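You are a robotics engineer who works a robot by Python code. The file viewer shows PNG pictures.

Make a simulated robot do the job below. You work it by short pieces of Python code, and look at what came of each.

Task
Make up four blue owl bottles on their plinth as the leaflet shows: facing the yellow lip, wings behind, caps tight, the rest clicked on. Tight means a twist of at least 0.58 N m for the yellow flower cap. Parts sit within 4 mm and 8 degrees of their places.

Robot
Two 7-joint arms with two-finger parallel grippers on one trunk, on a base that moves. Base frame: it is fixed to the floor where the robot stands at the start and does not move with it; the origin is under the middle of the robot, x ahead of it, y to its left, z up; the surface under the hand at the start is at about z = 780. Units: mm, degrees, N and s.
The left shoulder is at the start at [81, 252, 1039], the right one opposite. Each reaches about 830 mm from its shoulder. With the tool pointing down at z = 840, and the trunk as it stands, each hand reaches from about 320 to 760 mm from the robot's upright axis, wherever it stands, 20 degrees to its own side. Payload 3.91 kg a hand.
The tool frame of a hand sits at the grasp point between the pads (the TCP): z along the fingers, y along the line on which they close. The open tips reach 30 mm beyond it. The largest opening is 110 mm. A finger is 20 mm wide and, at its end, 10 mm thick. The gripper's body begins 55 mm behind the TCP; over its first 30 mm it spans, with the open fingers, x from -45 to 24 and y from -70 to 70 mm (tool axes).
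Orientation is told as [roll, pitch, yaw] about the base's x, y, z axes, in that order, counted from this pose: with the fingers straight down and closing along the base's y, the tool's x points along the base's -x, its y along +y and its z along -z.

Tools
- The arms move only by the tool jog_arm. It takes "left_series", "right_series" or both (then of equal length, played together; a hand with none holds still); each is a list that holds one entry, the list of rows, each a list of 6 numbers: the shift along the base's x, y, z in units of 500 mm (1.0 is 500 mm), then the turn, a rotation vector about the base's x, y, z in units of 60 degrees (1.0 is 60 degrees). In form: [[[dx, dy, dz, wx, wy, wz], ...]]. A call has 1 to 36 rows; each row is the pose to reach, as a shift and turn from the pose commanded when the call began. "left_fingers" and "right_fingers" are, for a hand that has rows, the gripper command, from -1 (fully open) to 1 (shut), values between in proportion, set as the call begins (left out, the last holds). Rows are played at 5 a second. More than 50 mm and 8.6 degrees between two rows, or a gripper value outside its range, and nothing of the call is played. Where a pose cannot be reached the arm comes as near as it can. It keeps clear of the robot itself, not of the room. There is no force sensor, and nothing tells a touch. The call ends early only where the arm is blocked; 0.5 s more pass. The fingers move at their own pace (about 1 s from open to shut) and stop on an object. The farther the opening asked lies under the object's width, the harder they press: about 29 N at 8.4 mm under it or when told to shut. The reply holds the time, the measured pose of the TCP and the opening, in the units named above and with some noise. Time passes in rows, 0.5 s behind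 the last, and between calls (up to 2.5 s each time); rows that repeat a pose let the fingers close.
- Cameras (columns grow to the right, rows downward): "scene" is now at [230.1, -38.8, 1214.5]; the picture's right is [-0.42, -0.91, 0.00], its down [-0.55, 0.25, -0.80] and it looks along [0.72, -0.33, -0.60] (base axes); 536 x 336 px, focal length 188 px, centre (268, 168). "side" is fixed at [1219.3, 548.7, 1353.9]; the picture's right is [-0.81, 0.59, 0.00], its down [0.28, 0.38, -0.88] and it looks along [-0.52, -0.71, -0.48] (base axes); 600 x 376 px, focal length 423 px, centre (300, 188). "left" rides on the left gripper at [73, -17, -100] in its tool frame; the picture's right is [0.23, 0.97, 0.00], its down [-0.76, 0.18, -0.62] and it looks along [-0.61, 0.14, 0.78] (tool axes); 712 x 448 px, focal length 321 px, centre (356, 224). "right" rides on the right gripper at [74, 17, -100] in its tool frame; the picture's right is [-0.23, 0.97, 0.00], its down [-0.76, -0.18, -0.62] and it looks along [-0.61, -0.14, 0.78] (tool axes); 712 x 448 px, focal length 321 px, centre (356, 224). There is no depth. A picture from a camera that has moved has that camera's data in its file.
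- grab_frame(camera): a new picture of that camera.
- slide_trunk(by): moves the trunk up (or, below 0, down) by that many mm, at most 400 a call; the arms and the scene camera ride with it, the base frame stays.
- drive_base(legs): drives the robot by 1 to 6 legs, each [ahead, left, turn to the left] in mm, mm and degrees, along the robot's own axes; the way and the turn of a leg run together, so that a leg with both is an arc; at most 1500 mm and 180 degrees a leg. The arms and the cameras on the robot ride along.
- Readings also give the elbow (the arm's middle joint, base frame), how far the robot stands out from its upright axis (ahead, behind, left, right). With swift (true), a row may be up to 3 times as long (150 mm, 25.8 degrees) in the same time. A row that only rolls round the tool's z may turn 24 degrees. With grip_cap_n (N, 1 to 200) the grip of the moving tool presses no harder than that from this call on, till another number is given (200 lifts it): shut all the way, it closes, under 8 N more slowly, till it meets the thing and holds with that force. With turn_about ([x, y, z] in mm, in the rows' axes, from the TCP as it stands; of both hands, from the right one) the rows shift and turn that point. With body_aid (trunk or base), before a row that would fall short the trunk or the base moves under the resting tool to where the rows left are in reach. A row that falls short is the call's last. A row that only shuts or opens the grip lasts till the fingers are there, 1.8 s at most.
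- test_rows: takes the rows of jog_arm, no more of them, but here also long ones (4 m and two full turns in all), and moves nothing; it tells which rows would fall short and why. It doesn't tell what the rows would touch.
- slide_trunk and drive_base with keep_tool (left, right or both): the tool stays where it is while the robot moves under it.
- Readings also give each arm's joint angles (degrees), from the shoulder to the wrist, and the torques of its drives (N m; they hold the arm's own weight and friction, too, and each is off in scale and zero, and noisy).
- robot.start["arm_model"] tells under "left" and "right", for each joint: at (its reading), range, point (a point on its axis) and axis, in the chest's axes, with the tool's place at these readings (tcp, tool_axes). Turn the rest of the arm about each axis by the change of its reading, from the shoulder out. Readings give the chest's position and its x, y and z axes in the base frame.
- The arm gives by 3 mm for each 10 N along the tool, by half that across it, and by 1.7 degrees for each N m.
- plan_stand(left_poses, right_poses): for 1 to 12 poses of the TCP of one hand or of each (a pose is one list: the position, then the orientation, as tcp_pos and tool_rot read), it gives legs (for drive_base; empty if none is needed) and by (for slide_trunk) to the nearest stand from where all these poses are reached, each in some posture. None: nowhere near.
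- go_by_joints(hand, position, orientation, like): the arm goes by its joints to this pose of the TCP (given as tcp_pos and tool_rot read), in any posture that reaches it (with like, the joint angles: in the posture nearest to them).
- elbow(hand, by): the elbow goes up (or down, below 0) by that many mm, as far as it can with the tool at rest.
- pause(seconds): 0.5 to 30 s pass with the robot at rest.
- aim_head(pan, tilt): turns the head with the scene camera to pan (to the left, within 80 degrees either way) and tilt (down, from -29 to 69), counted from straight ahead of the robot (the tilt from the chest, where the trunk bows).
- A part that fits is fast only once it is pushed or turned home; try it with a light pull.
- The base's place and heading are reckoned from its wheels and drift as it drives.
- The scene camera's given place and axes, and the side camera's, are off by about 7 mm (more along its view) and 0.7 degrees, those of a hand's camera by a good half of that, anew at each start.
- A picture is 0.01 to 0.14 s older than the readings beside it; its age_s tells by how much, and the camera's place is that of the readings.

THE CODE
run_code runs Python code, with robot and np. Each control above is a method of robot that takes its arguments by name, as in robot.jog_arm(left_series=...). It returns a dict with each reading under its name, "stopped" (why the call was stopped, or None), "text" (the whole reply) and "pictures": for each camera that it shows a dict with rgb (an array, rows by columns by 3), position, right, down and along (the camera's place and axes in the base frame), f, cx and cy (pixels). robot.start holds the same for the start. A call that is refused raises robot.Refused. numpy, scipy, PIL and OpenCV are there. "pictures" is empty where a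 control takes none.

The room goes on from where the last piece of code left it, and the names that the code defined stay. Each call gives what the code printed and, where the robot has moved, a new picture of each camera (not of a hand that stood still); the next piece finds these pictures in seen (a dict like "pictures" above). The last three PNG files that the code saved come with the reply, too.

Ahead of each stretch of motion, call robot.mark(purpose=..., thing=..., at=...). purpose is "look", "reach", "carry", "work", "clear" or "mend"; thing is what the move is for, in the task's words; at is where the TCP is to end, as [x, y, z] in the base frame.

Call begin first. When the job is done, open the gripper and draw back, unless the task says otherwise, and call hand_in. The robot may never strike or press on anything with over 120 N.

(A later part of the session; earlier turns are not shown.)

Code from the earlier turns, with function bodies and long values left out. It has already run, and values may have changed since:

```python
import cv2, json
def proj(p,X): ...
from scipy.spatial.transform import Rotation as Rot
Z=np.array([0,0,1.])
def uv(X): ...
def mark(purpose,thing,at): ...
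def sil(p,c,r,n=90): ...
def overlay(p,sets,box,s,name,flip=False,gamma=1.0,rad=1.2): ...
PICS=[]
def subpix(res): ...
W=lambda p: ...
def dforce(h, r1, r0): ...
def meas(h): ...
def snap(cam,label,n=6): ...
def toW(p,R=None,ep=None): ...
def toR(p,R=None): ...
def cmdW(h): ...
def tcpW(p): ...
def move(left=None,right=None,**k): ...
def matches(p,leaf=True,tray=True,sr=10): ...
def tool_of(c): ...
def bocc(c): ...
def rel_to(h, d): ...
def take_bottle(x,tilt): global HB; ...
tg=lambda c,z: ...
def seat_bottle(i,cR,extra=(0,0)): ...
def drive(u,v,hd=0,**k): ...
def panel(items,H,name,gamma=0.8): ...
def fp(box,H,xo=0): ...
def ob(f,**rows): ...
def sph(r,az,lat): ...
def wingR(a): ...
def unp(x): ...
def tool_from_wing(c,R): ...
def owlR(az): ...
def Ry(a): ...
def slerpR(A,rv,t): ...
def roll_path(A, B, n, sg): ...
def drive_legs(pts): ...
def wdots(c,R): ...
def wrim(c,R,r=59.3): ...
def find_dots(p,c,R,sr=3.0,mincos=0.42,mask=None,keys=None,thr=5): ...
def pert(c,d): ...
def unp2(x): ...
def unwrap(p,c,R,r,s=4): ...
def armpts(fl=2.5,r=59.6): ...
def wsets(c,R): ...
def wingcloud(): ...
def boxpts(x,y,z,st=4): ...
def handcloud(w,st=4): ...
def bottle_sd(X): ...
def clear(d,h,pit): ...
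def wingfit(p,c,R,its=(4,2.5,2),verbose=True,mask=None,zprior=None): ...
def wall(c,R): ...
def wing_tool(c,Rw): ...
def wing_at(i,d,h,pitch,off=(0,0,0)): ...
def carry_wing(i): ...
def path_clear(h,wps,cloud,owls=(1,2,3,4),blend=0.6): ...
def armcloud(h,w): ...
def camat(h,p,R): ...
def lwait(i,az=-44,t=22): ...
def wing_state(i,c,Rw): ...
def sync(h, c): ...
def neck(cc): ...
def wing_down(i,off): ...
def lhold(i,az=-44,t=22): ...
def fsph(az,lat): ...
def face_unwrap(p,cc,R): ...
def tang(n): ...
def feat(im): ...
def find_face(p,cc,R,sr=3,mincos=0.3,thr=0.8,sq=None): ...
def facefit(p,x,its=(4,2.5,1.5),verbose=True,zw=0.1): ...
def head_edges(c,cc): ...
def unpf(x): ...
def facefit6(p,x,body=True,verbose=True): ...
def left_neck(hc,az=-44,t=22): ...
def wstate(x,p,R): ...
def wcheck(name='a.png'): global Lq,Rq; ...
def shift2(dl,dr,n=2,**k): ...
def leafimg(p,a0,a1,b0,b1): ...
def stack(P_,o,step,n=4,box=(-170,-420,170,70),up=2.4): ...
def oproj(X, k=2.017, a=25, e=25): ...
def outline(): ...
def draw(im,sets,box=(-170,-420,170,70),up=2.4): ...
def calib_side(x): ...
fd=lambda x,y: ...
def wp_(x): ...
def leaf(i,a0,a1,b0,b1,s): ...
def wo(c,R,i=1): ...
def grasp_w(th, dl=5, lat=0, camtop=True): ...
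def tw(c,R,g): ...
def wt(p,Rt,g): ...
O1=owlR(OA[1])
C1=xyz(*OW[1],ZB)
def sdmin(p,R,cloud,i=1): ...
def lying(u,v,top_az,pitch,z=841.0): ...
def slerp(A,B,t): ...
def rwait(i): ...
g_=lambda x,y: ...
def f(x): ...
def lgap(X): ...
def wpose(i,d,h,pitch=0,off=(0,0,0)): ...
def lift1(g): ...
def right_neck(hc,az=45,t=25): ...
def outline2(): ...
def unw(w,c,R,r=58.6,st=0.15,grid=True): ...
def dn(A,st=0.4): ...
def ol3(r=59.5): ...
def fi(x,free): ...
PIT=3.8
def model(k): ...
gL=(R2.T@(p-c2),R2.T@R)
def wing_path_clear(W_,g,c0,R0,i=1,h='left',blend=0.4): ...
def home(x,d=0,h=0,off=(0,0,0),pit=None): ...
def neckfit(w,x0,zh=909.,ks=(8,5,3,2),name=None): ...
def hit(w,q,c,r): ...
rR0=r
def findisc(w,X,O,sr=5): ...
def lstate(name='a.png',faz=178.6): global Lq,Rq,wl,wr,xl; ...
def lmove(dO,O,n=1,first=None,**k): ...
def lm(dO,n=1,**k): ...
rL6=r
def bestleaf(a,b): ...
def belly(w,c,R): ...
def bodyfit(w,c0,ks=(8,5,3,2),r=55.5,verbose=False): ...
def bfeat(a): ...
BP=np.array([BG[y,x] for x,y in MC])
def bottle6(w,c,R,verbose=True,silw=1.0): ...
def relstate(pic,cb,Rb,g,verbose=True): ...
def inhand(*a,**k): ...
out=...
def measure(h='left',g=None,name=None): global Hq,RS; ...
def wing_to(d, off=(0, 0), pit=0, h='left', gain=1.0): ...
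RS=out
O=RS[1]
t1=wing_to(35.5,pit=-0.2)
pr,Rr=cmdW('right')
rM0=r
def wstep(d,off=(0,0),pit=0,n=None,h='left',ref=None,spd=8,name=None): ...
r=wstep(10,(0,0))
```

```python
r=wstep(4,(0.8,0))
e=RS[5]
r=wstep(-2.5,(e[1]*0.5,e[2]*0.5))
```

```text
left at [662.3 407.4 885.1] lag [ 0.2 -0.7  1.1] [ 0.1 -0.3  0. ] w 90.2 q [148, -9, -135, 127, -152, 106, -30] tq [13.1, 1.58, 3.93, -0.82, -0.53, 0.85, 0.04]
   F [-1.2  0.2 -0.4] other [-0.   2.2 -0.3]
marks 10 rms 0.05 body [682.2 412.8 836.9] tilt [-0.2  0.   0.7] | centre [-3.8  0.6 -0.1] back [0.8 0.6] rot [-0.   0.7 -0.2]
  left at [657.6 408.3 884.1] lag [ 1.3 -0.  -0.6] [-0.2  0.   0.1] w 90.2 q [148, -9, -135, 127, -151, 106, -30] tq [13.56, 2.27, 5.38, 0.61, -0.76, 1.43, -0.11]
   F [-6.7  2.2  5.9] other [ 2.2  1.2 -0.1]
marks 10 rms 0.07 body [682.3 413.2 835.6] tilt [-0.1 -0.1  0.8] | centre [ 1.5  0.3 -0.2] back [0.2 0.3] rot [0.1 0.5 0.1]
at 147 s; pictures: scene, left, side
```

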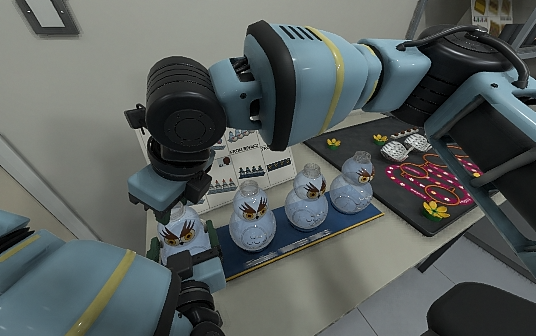

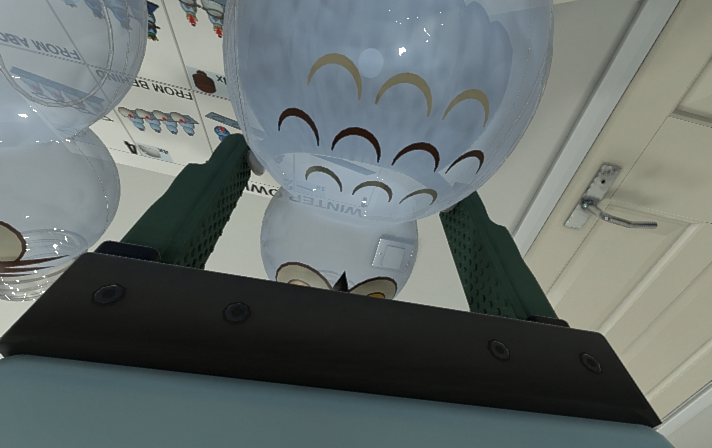

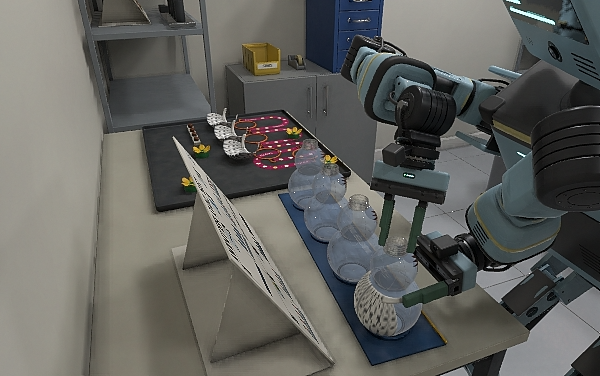

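```python
def both(dl,dr,n=2):
    f=lambda d:toR(O@np.array(d,float)+C1)-toR(C1)
    r=shift2(f(dl),f(dr),n=n); print('   F',dforce('left',r,rM0)[:3],'right',dforce('right',r,rR0)[:3]); measure(); print('   in hand',np.round(inhand(Hq,gL)[0],1)); return r
r=both([7,0,0],[-1.5,0,-4])
r=both([3.5,0,0],[-1,0,0],1)
```

```text
left at [652.7 408.7 886.4] lag [3.3 0.2 1.7] [ 0.  -0.3  0.2] w 88.5 q [148, -9, -134, 128, -151, 107, -30] tq [12.77, 0.78, 5.01, 1.52, -0.23, 1.24, 0.07]
  right at [673.8 400.3 976.6] lag [-3.6  0.2 14.3] [ 0.6 -0.5  0.3] w 34.1 q [145, 23, -95, 108, 92, -67, -137] tq [5.83, -1.2, -0.69, -0.75, -0.03, -2.15, 0.07]
   F [-10.3   2.2   3.1] right [  4.   -0.5 -20.1]
marks 10 rms 0.05 body [679.9 413.5 838. ] tilt [-0.1 -0.   0.9] | centre [ 3.4  0.  -0.8] back [ 0.1 -0.4] rot [-0.1  0.4 -0.1]
   in hand [ 0.3 -1.6 -0.6]
  left at [648.4 408.3 886.2] lag [ 2.5 -0.2  1.5] [ 0.1 -0.3  0.3] w 86.6 q [148, -9, -134, 128, -150, 108, -30] tq [10.76, -0.2, 4.94, 1.9, -0.4, 0.8, 0.06]
  right at [673.9 400.4 976.6] lag [-4.4  0.3 14.2] [ 0.6 -0.5  0.3] w 34.1 q [145, 23, -95, 108, 93, -67, -138] tq [5.48, -0.87, -0.73, -1.3, -0.07, -2.31, -0.02]
   F [-11.5   0.5  -1.9] right [  5.8  -0.7 -19.8]
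marks 10 rms 0.08 body [682.5 413.  836.6] tilt [ 0.  -0.1  1. ] | centre [12.7 -0.1 -0.3] back [-0.1  3. ] rot [-0.3  3.2 -0. ]
   in hand [ 3.   2.7 -1.2]
at 148 s; pictures: scene, left, side
```

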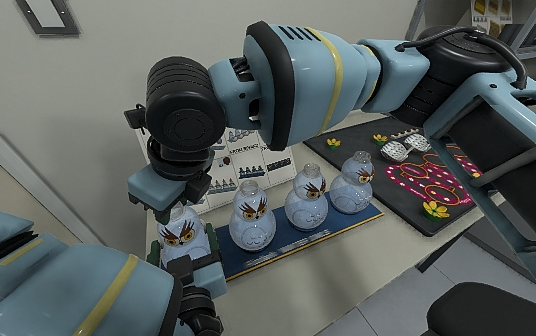

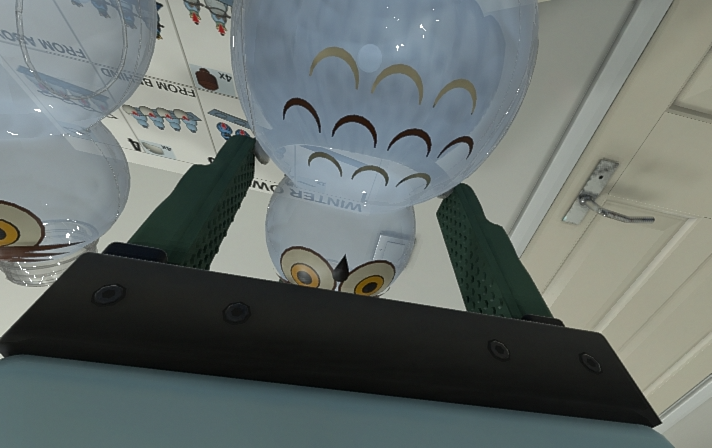

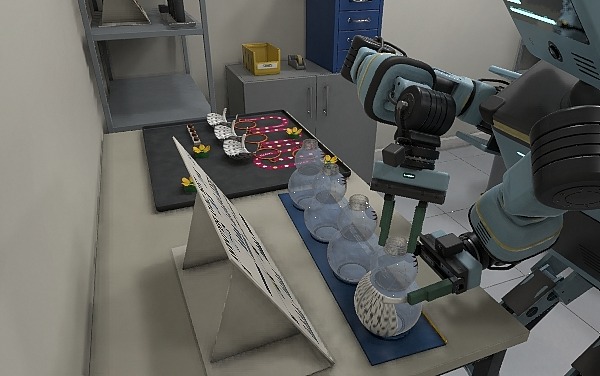

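```python
gL0=gL
def regrip_fit(pic,g,x0,name=None):
    x,cc,RR=inhand(pic,(g[0]-np.array([x0[1],0,x0[2]]),g[1]),name,ks=(6,4,2.5,1.5),x0=(x0[0],0,0))
    p,R=tcpW(pic); c,Rw_=wt(p,R,(g[0]-np.array([x0[1],0,x0[2]]),g[1])); piv=np.array([-2,0,38.5]); Rr=Ry(x[0]+1.15); cc=c+Rw_@(piv-Rr@piv+np.array([x[1]+1.03,0,x[2]-0.3])); RR=Rw_@Rr
    print(np.round(x,1)); return RR.T@(p-cc),RR.T@R
g2=regrip_fit(Hq,gL0,(0,-9.5,-1),'a.png'); g2=regrip_fit(Hq,g2,(0,0,0),'a.png'); print(g2[0],np.degrees(Rot.from_matrix(g2[1]@gL0[1].T).as_rotvec()))
_=measure(g=g2)
Rq=snap('right','Rq'); overlay(W(Rq),[],(280,30,500,250),4,'b.png')
```

```text
[ 1.2 -0.6 -1.4]
[-1.1 -1.   0.3]
[30.7  0.5 53.5] [ 0.  -2.4 -0. ]
marks 10 rms 0.07 body [682.5 413.  836.6] tilt [ 0.1 -0.1  1. ] | centre [ 1.1 -0.1 -1. ] back [-0.1  0.5] rot [-0.4  1.5 -0. ]
at 148 s; pictures: a.png, b.png
```

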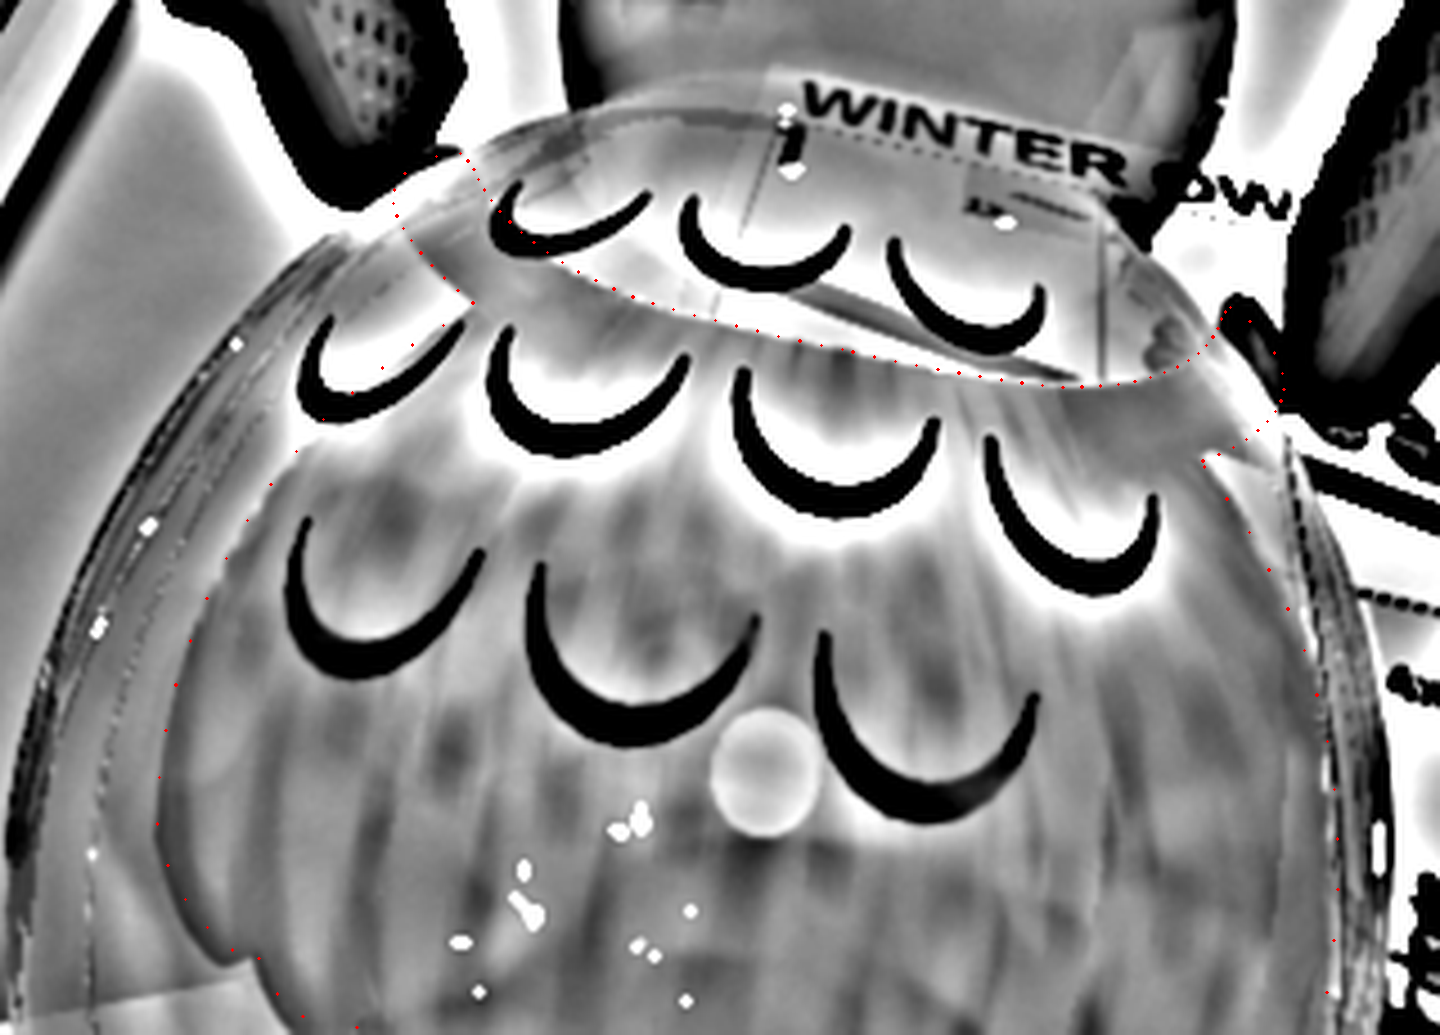

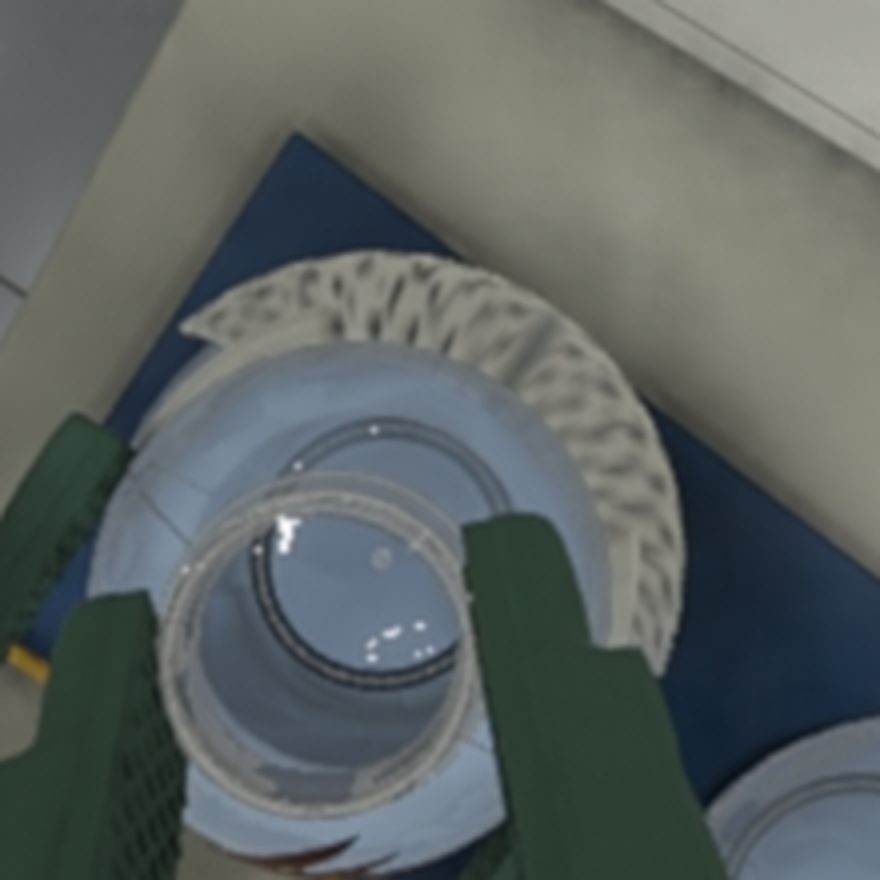

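```python
gL=g2
r=both([-6.5,0,0.7],[2,0,0],2)
```

```text
left at [649.1 408.4 886.8] lag [-3.2 -0.   1.4] [0.2 0.  0.2] w 86.5 q [148, -9, -134, 128, -150, 107, -30] tq [14.0, 3.37, 5.03, -1.02, -0.97, 0.99, 0.02]
  right at [674.1 400.8 976.7] lag [-2.3  0.7 14.4] [ 0.7 -0.4  0.1] w 34.1 q [144, 23, -95, 108, 92, -67, -138] tq [6.26, -3.05, 0.0, 1.14, 0.68, -2.3, -0.01]
   F [0.3 1.1 5.1] right [ -1.6   0.8 -18.7]
marks 10 rms 0.07 body [683.3 413.  836.7] tilt [ 0.1 -0.4  0.9] | centre [ 0.9 -0.2 -1. ] back [-0.2  0.5] rot [-0.4  1.5  0. ]
   in hand [-1.  -1.4  0. ]
at 149 s; pictures: scene, side
```

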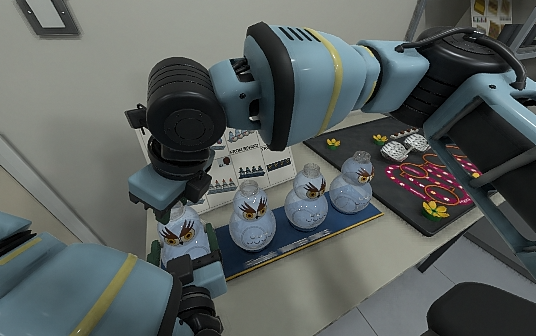

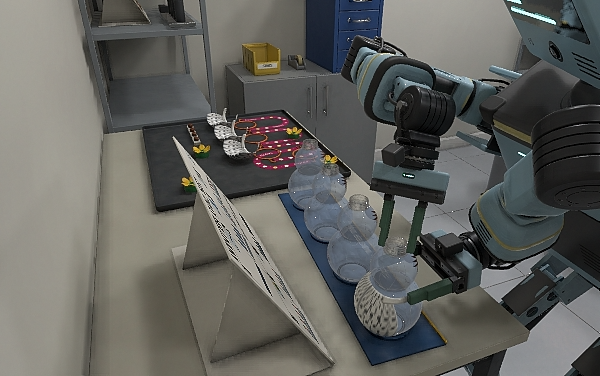

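```python
r=both([-2.5,0,0],[0,0,0],1)
```

```text
left at [654.5 407.9 885.7] lag [-0.3 -0.4  0.3] [ 0.  -0.2  0.2] w 86.5 q [148, -9, -134, 128, -151, 106, -30] tq [11.99, 1.57, 4.31, -0.2, -0.53, 0.74, 0.07]
  right at [674.1 400.8 976.7] lag [-2.3  0.7 14.4] [ 0.7 -0.5  0.1] w 34.1 q [145, 23, -95, 108, 92, -67, -137] tq [6.47, -2.17, -0.22, 0.62, 0.59, -2.27, 0.02]
   F [-3.3  0.1 -1.2] right [ -0.3  -0.7 -18.6]
marks 10 rms 0.07 body [683.7 413.3 835.4] tilt [ 0.1 -0.3  1. ] | centre [-3.7  0.5 -0.7] back [0.6 0.7] rot [-0.3  1.4 -0.1]
   in hand [-1.2 -1.   0. ]
at 149 s; pictures: scene, left, side
```

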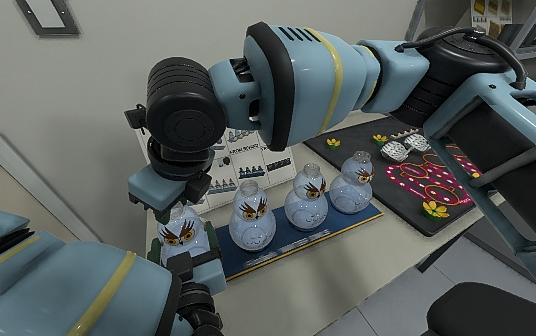

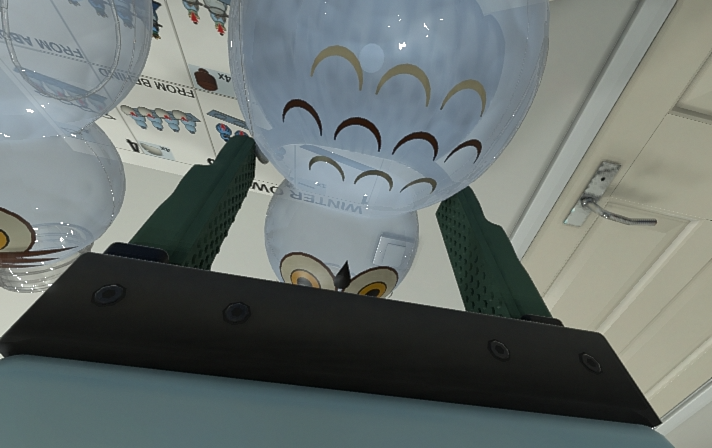

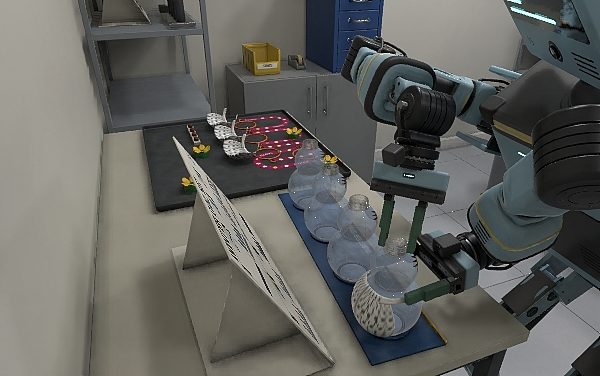

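```python
for k in range(79,91):
    p_=PICS[k]
    if p_['cam']=='right': print(k,np.round(O1.T@(tcpW(p_)[0]-C1),1),p_['w'])
panel([(W(PICS[k]),(170,60,580,330)) for k in (81,84)],620,'a.png')
panel([(W(PICS[k]),(170,60,580,330)) for k in (86,88)],620,'b.png')
panel([(W(PICS[k]),(400,0,520,150)) for k in (82,85,87,89)],600,'c.png')
```

```text
79 [17.2  1.8 45.2] 90.4
81 [35.2  1.3 45.2] 87.7
84 [31.8 -0.2 44.3] 87.7
86 [29.7  0.5 46.1] 87.7
88 [30.5 -0.7 43.7] 108.5
at 149 s; pictures: a.png, b.png, c.png
```

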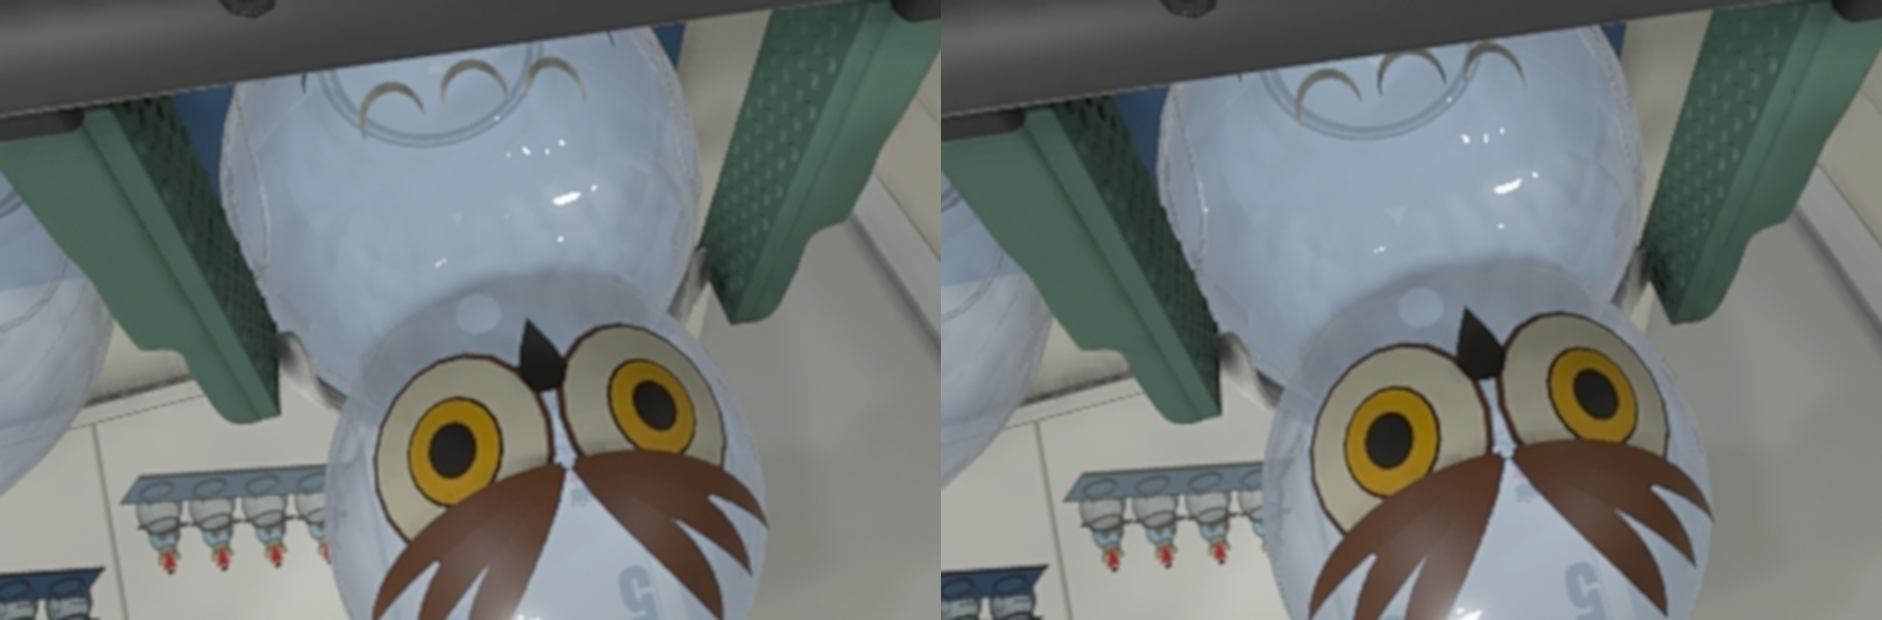

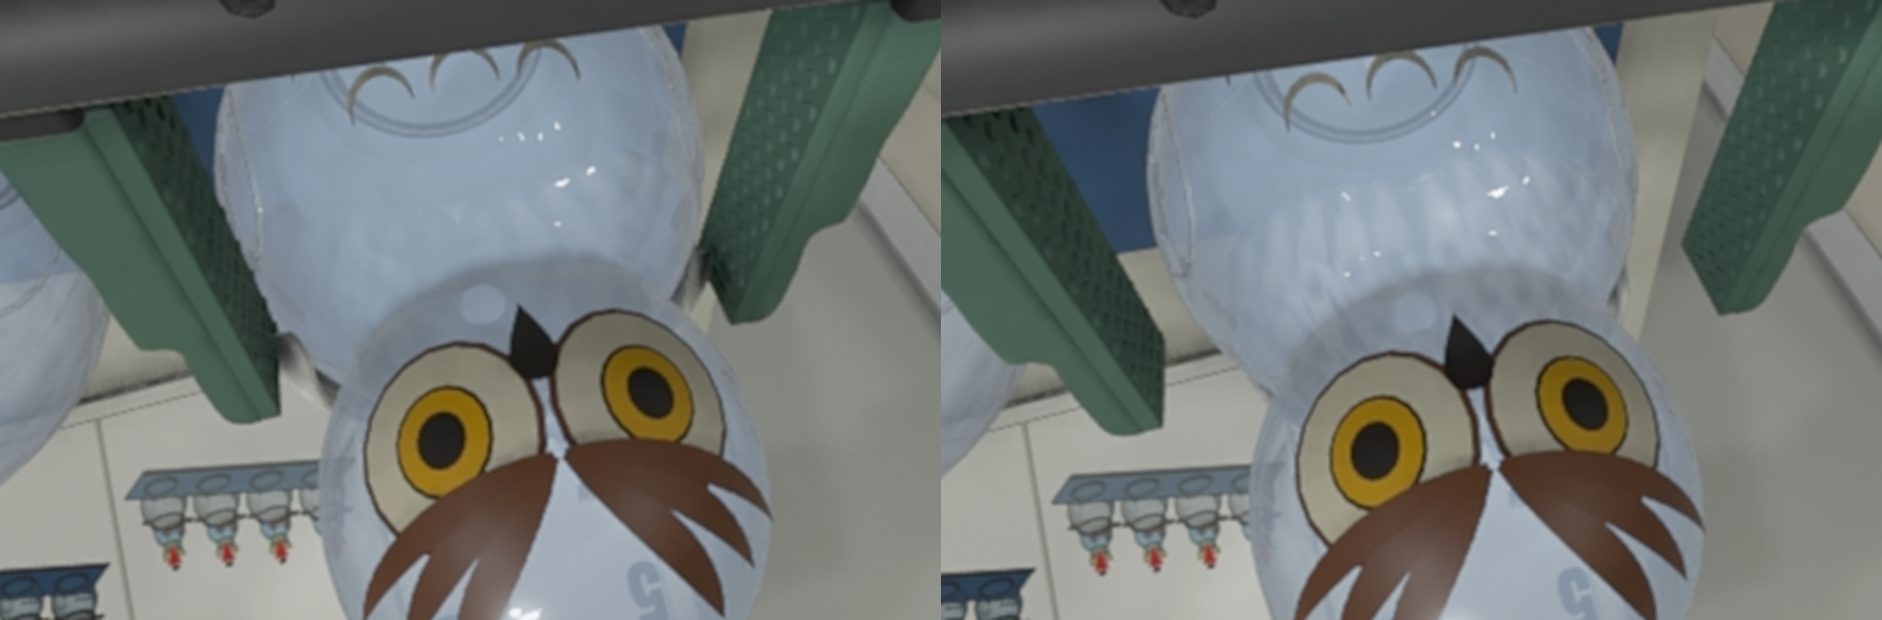

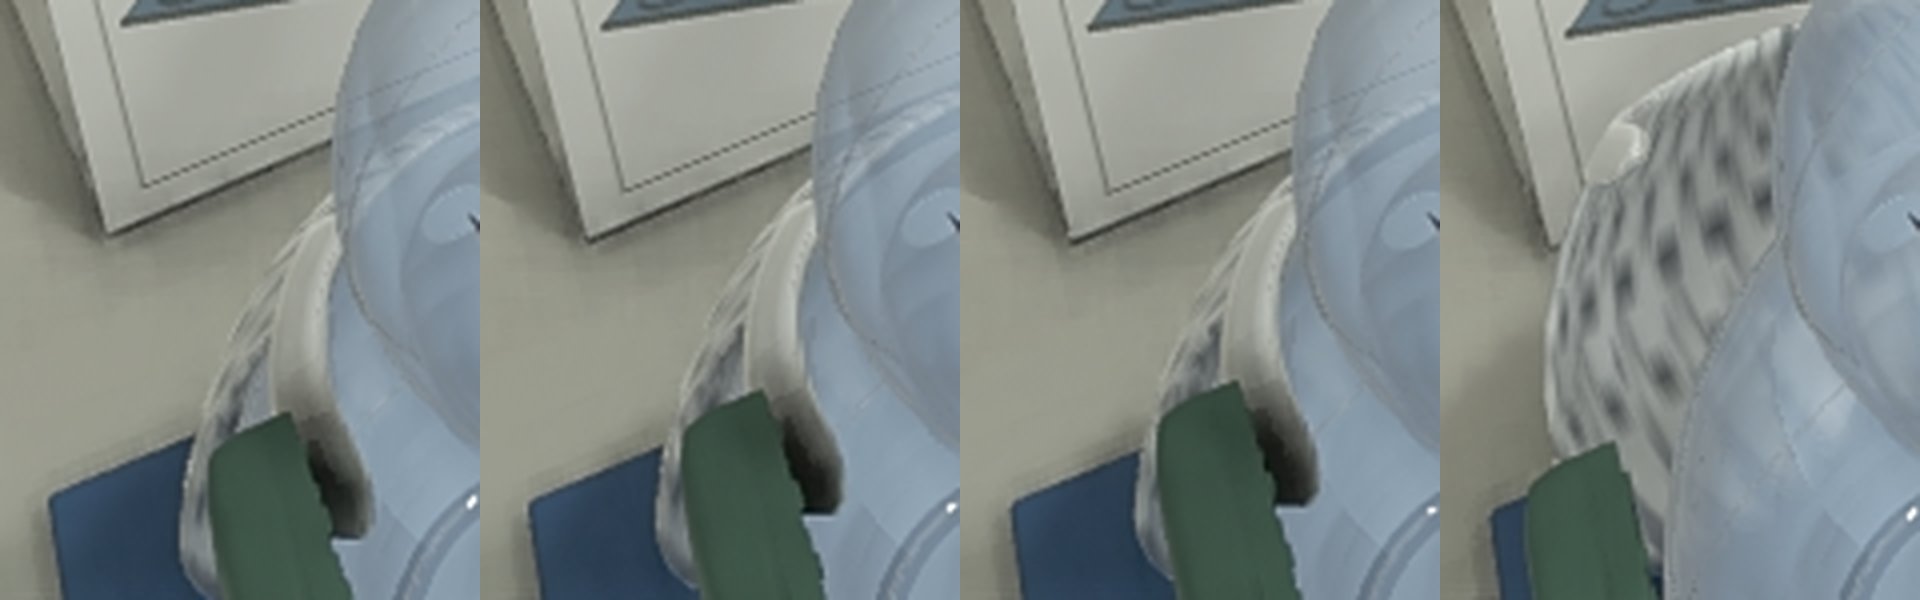

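```python
mark('mend','wings',toR(wing_to(44)[0]))
r=wstep(44.5,(0.3,0),spd=14)
e=RS[5]; r=wstep(36,(e[1]*0.4,e[2]*0.4))
e=RS[5]; r=wstep(24,(e[1]*0.4,e[2]*0.4))
e=RS[5]; r=wstep(9,(e[1]*0.4,e[2]*0.4))
```

```text
left at [695.3 407.6 889.2] lag [-1.5 -0.3  2.5] [ 0.  -0.2  0. ] w 86.5 q [149, -6, -136, 122, -153, 98, -33] tq [13.79, 2.46, 4.48, -0.63, -0.57, 0.69, 0.05]
   F [-1.   1.3  2.9] other [ 1.9  2.1 -4.6]
marks 9 rms 0.13 body [682.8 413.8 836.8] tilt [ 0.1 -0.2  0.8] | centre [-44.8   0.7   0.7] back [0.6 0.8] rot [0.  0.1 0. ]
  left at [688.4 408.  887.8] lag [ 0.2 -0.5  1.3] [-0.1 -0.2  0.3] w 86.5 q [149, -6, -135, 123, -152, 99, -32] tq [13.09, 1.28, 4.53, -0.78, -0.53, 0.81, 0.04]
   F [-2.  -1.3  0.3] other [ 2.1  2.7 -4.2]
marks 10 rms 0.08 body [682.3 413.5 836.2] tilt [ 0.1 -0.3  1.1] | centre [-38.    0.3  -0.1] back [ 0.2 -0.3] rot [ 0.1 -0.2  0. ]
  left at [674.7 408.5 887.8] lag [ 0.6 -0.4  1.3] [-0.1 -0.2  0.3] w 86.5 q [149, -7, -135, 125, -152, 101, -32] tq [12.49, 2.84, 5.05, -0.48, -0.53, 0.84, 0.07]
   F [-2.4  0.3  2.2] other [ 2.7  2.8 -3.9]
Traceback (most recent call last):
  File "code139", line 3, in measure
    Hq=snap(h,'Hq'); RS=relstate(Hq,RS[0],RS[1],g or gL)
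                        ~~~~~~~~^^^^^^^^^^^^^^^^^^^^^^^^
  File "code138", line 22, in relstate
    w=W(pic); cb,Rb=bottle6(w,cb,Rb,verbose); x,cc,RR=inhand(pic,g)
                    ~~~~~~~^^^^^^^^^^^^^^^^^
  File "code138", line 13, in bottle6
    D=findisc(w,c+R@DP,R); q.append(proj(w,D[None])[0]); P.append(DP); q=np.array(q);P=np.array(P); wg=np.ones(len(P)); wg[-1]=2.5
  File "code127", line 9, in findisc
    return X+(xy[0]-k)*0.2*O[:,1]+(xy[1]-k)*0.2*O[:,2]
              ~~^^^
TypeError: 'NoneType' object is not subscriptable
at 152 s; pictures: scene, left, side
```

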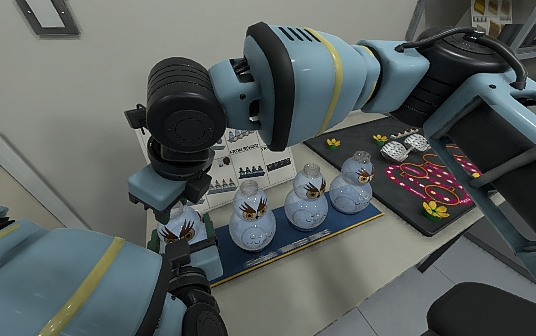

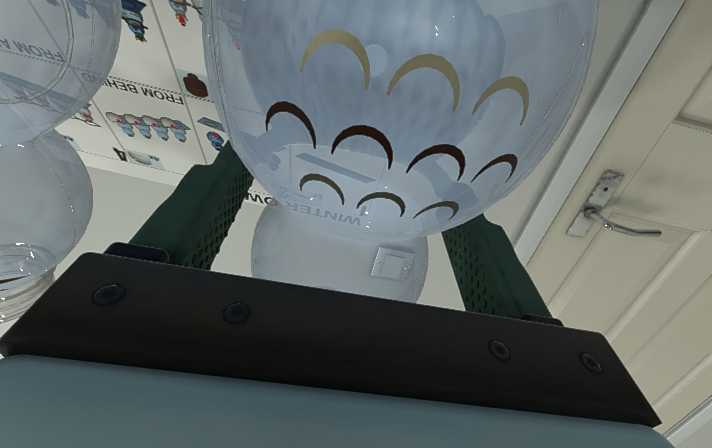

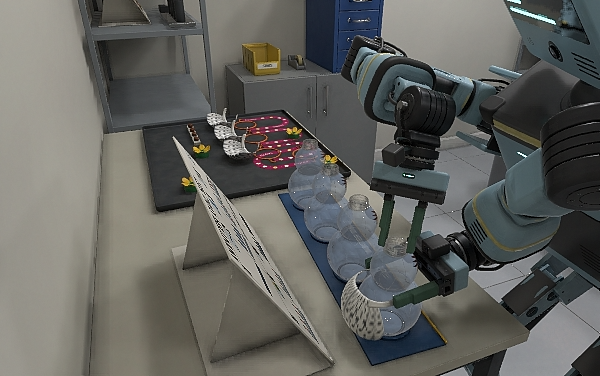

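```python
def findisc(w,X,O,sr=4):
    t=np.arange(-12.6,12.61,0.2); A,B=np.meshgrid(t,t); a=np.asarray(w['rgb'],np.float32)
    q=proj(w,X+A[...,None]*O[:,1]+B[...,None]*O[:,2]).astype(np.float32); P3=cv2.remap(a,q[...,0]-.5,q[...,1]-.5,cv2.INTER_CUBIC); P=P3.mean(2)
    bad=cv2.dilate(((P3[...,2]-P3[...,0])<0.5*np.median(P3[...,2]-P3[...,0])).astype(np.uint8),np.ones((13,13),np.uint8))
    gy,gx=np.gradient(cv2.GaussianBlur(P,(0,0),1.5)); gx=np.clip(gx,-2,2)*(1-bad); gy=np.clip(gy,-2,2)*(1-bad)
    k=int(sr/0.2); tt=t[k:-k]; AA,BB=np.meshgrid(tt,tt); rr=np.hypot(AA,BB)+1e-6; ring=np.exp(-((rr-6.9)/0.7)**2)
    sc=cv2.matchTemplate(gx.astype(np.float32),(-ring*AA/rr).astype(np.float32),cv2.TM_CCORR)+cv2.matchTemplate(gy.astype(np.float32),(-ring*BB/rr).astype(np.float32),cv2.TM_CCORR)
    xy,_=subpix(sc)
    return X if xy is None else X+(xy[0]-k)*0.2*O[:,1]+(xy[1]-k)*0.2*O[:,2]
_=measure()
e=RS[5]; r=wstep(9,(e[1]*0.4,e[2]*0.4))
e=RS[5]; r=wstep(1,(e[1]*0.4,e[2]*0.4))
```

```text
marks 10 rms 0.06 body [682.4 413.5 835.7] tilt [ 0.1 -0.2  1. ] | centre [-24.5   0.    0.3] back [0.  0.4] rot [ 0.1  0.1 -0. ]
  left at [658.8 407.6 888.7] lag [ 0.2 -1.6  2.3] [-0.2 -0.1  0.2] w 86.5 q [148, -8, -134, 127, -150, 104, -31] tq [13.1, 2.88, 4.42, -0.29, -0.45, 0.82, 0.01]
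   F [-1.8  2.1  2.7] other [ 2.1  2.7 -4.2]
marks 10 rms 0.05 body [683.3 413.6 837.1] tilt [ 0.1 -0.2  1. ] | centre [-7.8  1.5 -0.2] back [ 1.5 -0.2] rot [ 0.   0.  -0.1]
  left at [652.5 409.2 886.5] lag [ 0.6 -0.9 -0.1] [-0.2 -0.2  0.2] w 86.5 q [148, -8, -133, 129, -150, 105, -30] tq [12.54, 3.17, 4.63, 0.35, -0.22, 0.74, -0.03]
   F [-3.4  2.9  3.4] other [ 1.4  1.8 -4.3]
marks 10 rms 0.08 body [683.7 413.3 834.7] tilt [ 0.1 -0.3  1. ] | centre [-1.2 -0.4 -0.1] back [-0.3  0.6] rot [ 0.1  0.7 -0. ]
at 154 s; pictures: scene, left, side
```

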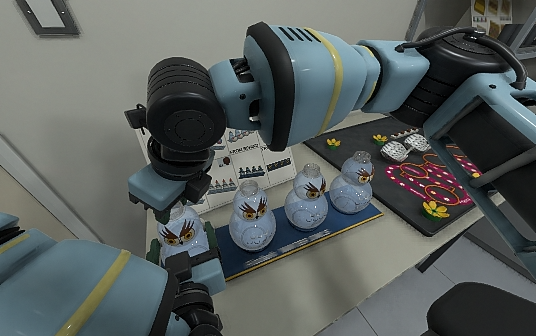

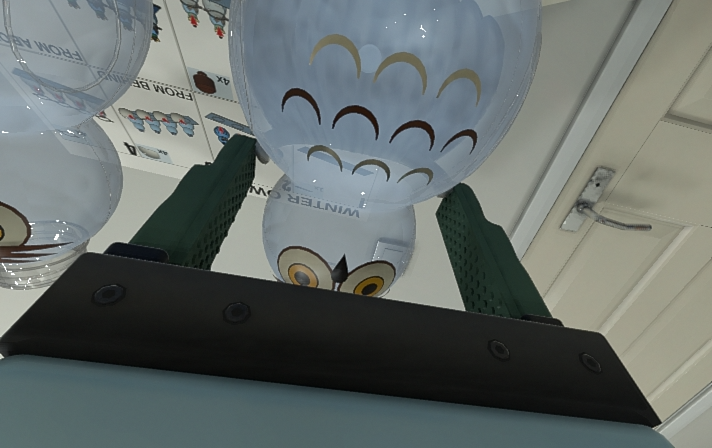

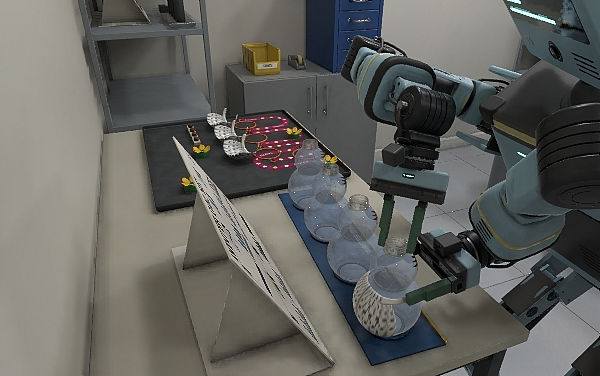

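```python
print(np.round(inhand(Hq,gL)[0],1)); O=RS[1]
r=both([4.5,0,0.3],[0,0,0],1)
```

```text
[-0.5 -1.4 -0. ]
  left at [650.3 408.6 886.3] lag [ 2.9 -1.6 -0.6] [-0.1  0.   0.2] w 86.5 q [148, -8, -133, 129, -150, 106, -30] tq [11.56, 1.24, 4.74, 1.24, 0.04, 1.07, 0.0]
  right at [674.2 401.6 976.8] lag [-2.2  1.4 14.5] [ 0.8 -0.8  0.2] w 34.1 q [145, 23, -95, 109, 92, -67, -137] tq [6.02, -1.32, -0.6, 0.04, 0.71, -2.56, -0.06]
   F [-9.3  1.5  0.7] right [  1.5  -2.3 -18.4]
marks 10 rms 0.09 body [684.  412.2 835.1] tilt [ 0.1 -0.2  1.2] | centre [ 0.5 -0.9 -0.7] back [-0.6  1.1] rot [-0.   1.8 -0.2]
   in hand [ 1.  -1.3 -0. ]
at 154 s; pictures: scene, side
```

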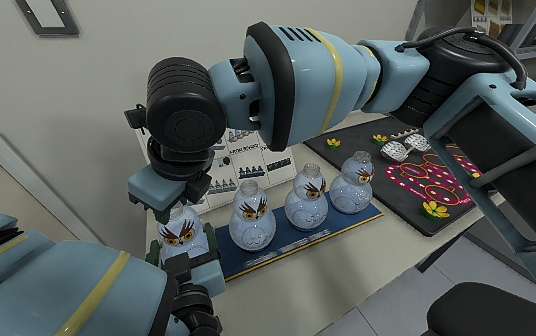

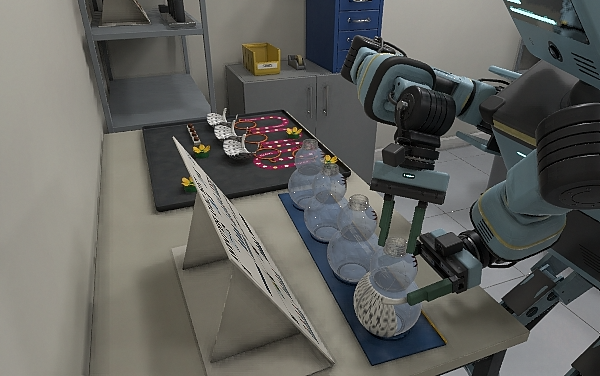

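```python
mark('work','owl bottle',toR(cmdW('right')[0]))
def both(dl,dr,n=2):
    f=lambda d:toR(O@np.array(d,float)+C1)-toR(C1)
    r=shift2(f(dl),f(dr),n=n); print('   F',dforce('left',r,rM0)[:3],'right',dforce('right',r,rR0)); measure(); return r
r=both([-9,0,0],[0,0,-14],2)
Rq=snap('right','Rq'); overlay(W(Rq),[],(250,30,500,260),3.5,'a.png')
```

```text
left at [656.  409.9 887.2] lag [-0.5 -0.1  0.3] [-0.1 -0.1  0.2] w 86.4 q [148, -8, -134, 128, -150, 104, -31] tq [12.51, 1.9, 4.46, -0.39, -0.39, 0.67, -0.03]
  right at [673.6 400.3 974.7] lag [-2.7  0.2 26.4] [ 1.8 -1.8  0. ] w 34.1 q [144, 23, -95, 110, 90, -66, -136] tq [-4.87, -4.8, -7.79, 4.63, 3.21, -4.77, 0.0]
   F [-2.3 -0.1  0.5] right [ -4.5  -2.1 -38.4  -1.7   1.   -0.1]
marks 10 rms 0.07 body [684.2 413.5 835.9] tilt [0.1 0.  1.2] | centre [-3.8 -1.  -0.5] back [-0.8  0.3] rot [-0.1  0.7 -0.2]
at 156 s; pictures: scene, left, side, a.png
```

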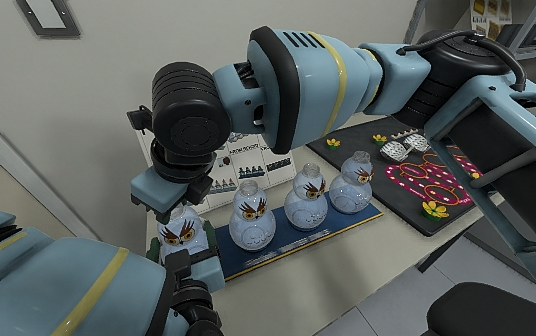

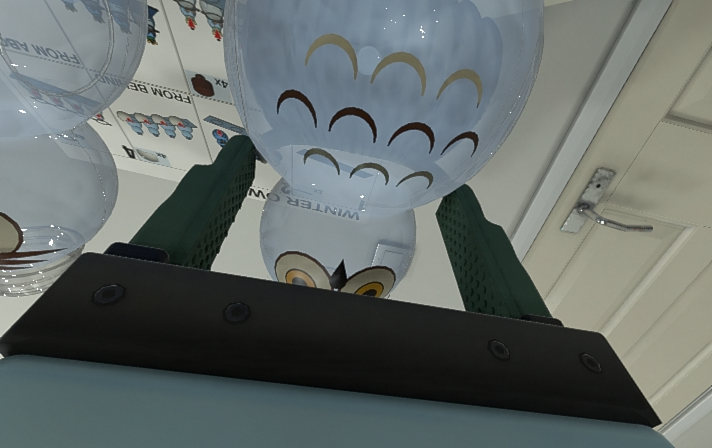

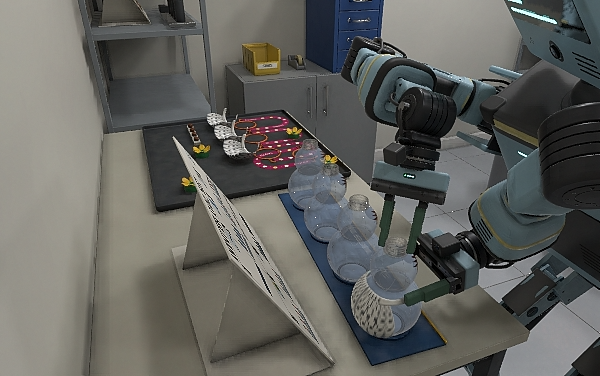

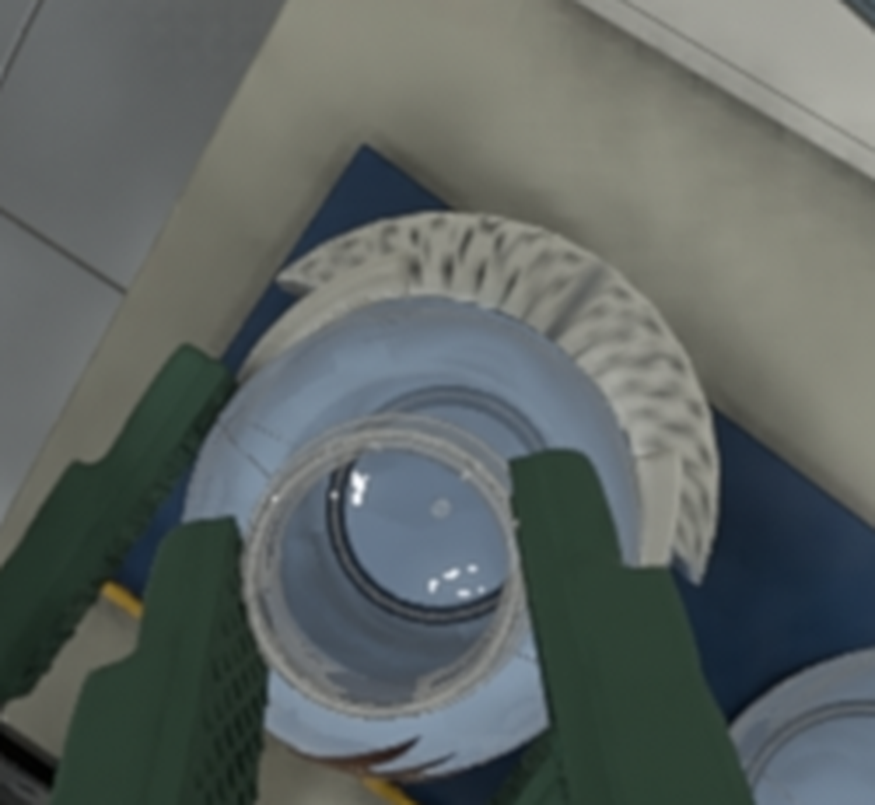

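```python
r=both([0,0,0],[-1.5,1,-10],2)
pm=toW(meas('right')[0]); print('right',uv(pm))
r=both([0,0,0],[1.5+0.5,-1,38],5)
Rq=snap('right','Rq'); overlay(W(Rq),[],(250,30,500,260),3.5,'a.png')
```

```text
left at [656.  409.6 887.1] lag [-0.5 -0.4  0.3] [-0.1 -0.1  0.2] w 86.4 q [148, -8, -134, 128, -150, 104, -31] tq [12.9, 1.95, 4.83, -0.12, -0.4, 0.76, 0.04]
  right at [676.9 398.2 967.8] lag [-0.8 -0.9 29.4] [ 2.1 -2.  -0.3] w 34.0 q [144, 24, -97, 110, 89, -64, -136] tq [-7.06, -6.79, -8.28, 7.27, 3.9, -4.4, -0.26]
   F [-3.5  0.4  2.2] right [ -9.7  -0.8 -42.4  -1.4   0.6   0.1]
marks 9 rms 1.38 body [686.1 413.8 834.6] tilt [-0.2  1.3  1.1] | centre [-2.7 -0.4  0.5] back [-0.4  0.4] rot [ 0.2 -0.1 -0.1]
right [674.6 403.  967.8]
  left at [656.6 409.5 886.6] lag [ 0.2 -0.5 -0.2] [-0.1  0.1  0.2] w 86.4 q [149, -8, -133, 128, -150, 105, -30] tq [11.94, 1.9, 4.47, 0.1, -0.42, 0.85, -0.02]
  right at [675.  398.2 977.2] lag [-0.9 -1.9  0.8] [-0.1  0.4  0.1] w 34.0 q [145, 22, -95, 108, 94, -68, -138] tq [15.34, 0.37, 6.74, -3.13, -0.86, 0.15, -0.06]
   F [-4.3  0.7 -0. ] right [ 4.3  0.3 -0.5  0.   0.2  0.3]
marks 10 rms 0.07 body [686.7 413.4 838.1] tilt [-1.   0.9  2.6] | centre [-1.4 -0.6 -3.2] back [ 1.  -4.1] rot [ 1.  -0.9 -1.6]
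at 159 s; pictures: scene, right, side, a.png
```

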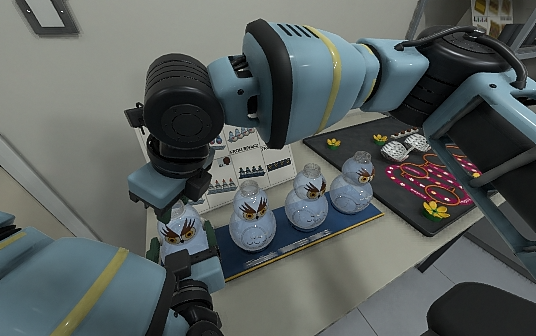

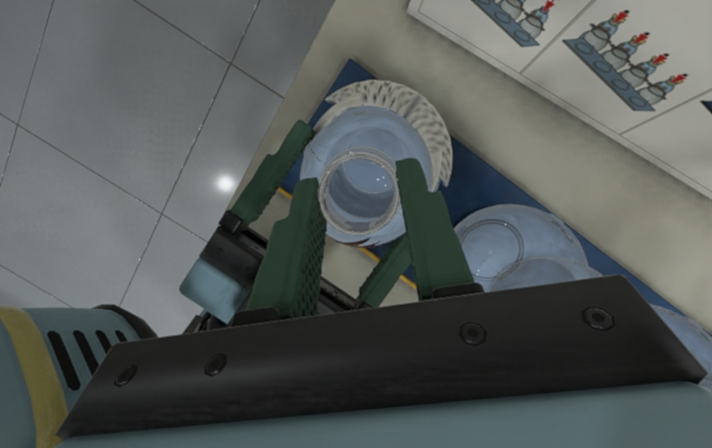

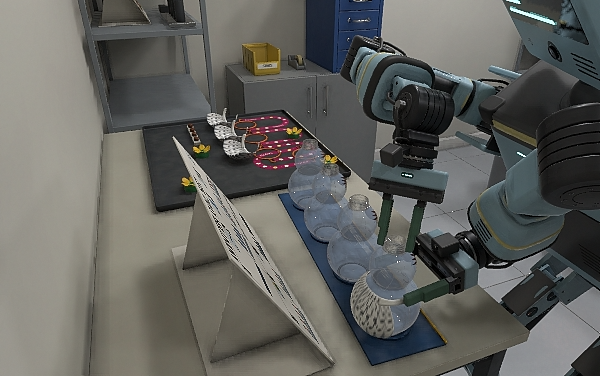

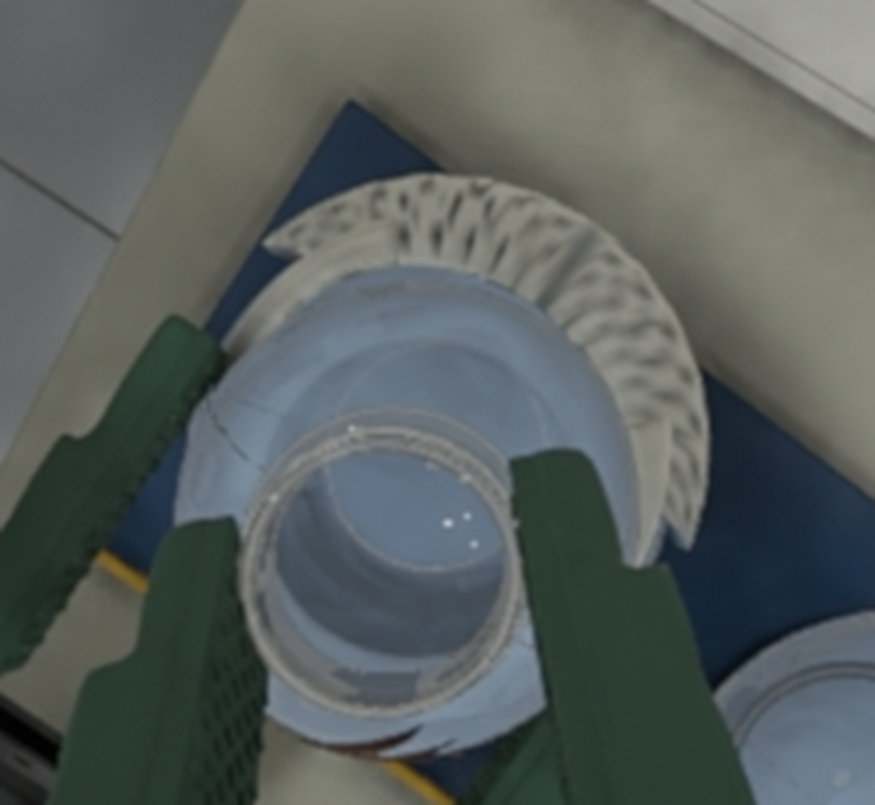

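```python
HQ=[p for p in PICS if p['label']=='Hq']
panel([(W(HQ[k]),(170,0,600,320)) for k in (-3,-2,-1)],480,'a.png')
r=both([0,0,0],[0,0.5,-7],1)
Rq=snap('right','Rq'); overlay(W(Rq),[],(250,30,500,260),3.5,'b.png')
```

```text
left at [656.5 409.7 886.9] lag [ 0.1 -0.3  0.1] [-0.1  0.1  0.2] w 86.4 q [148, -8, -134, 128, -150, 105, -30] tq [13.96, 2.78, 4.32, 0.33, -0.57, 0.72, 0.04]
  right at [673.1 398.5 975.8] lag [-2.8 -1.1  6.5] [-0.   0.1  0.1] w 34.0 q [145, 23, -96, 108, 93, -67, -138] tq [11.82, -0.49, 3.55, -1.99, -0.57, -0.48, 0.01]
   F [-2.4  4.1  4.6] right [ 3.9  0.5 -9.1 -0.1 -0.   0.1]
marks 10 rms 0.09 body [686.9 413.6 836.7] tilt [-1.1  1.2  2.6] | centre [-2.2 -0.7 -1.7] back [ 1.  -2.3] rot [ 1.1 -0.7 -1.6]
at 160 s; pictures: scene, side, a.png, b.png
```

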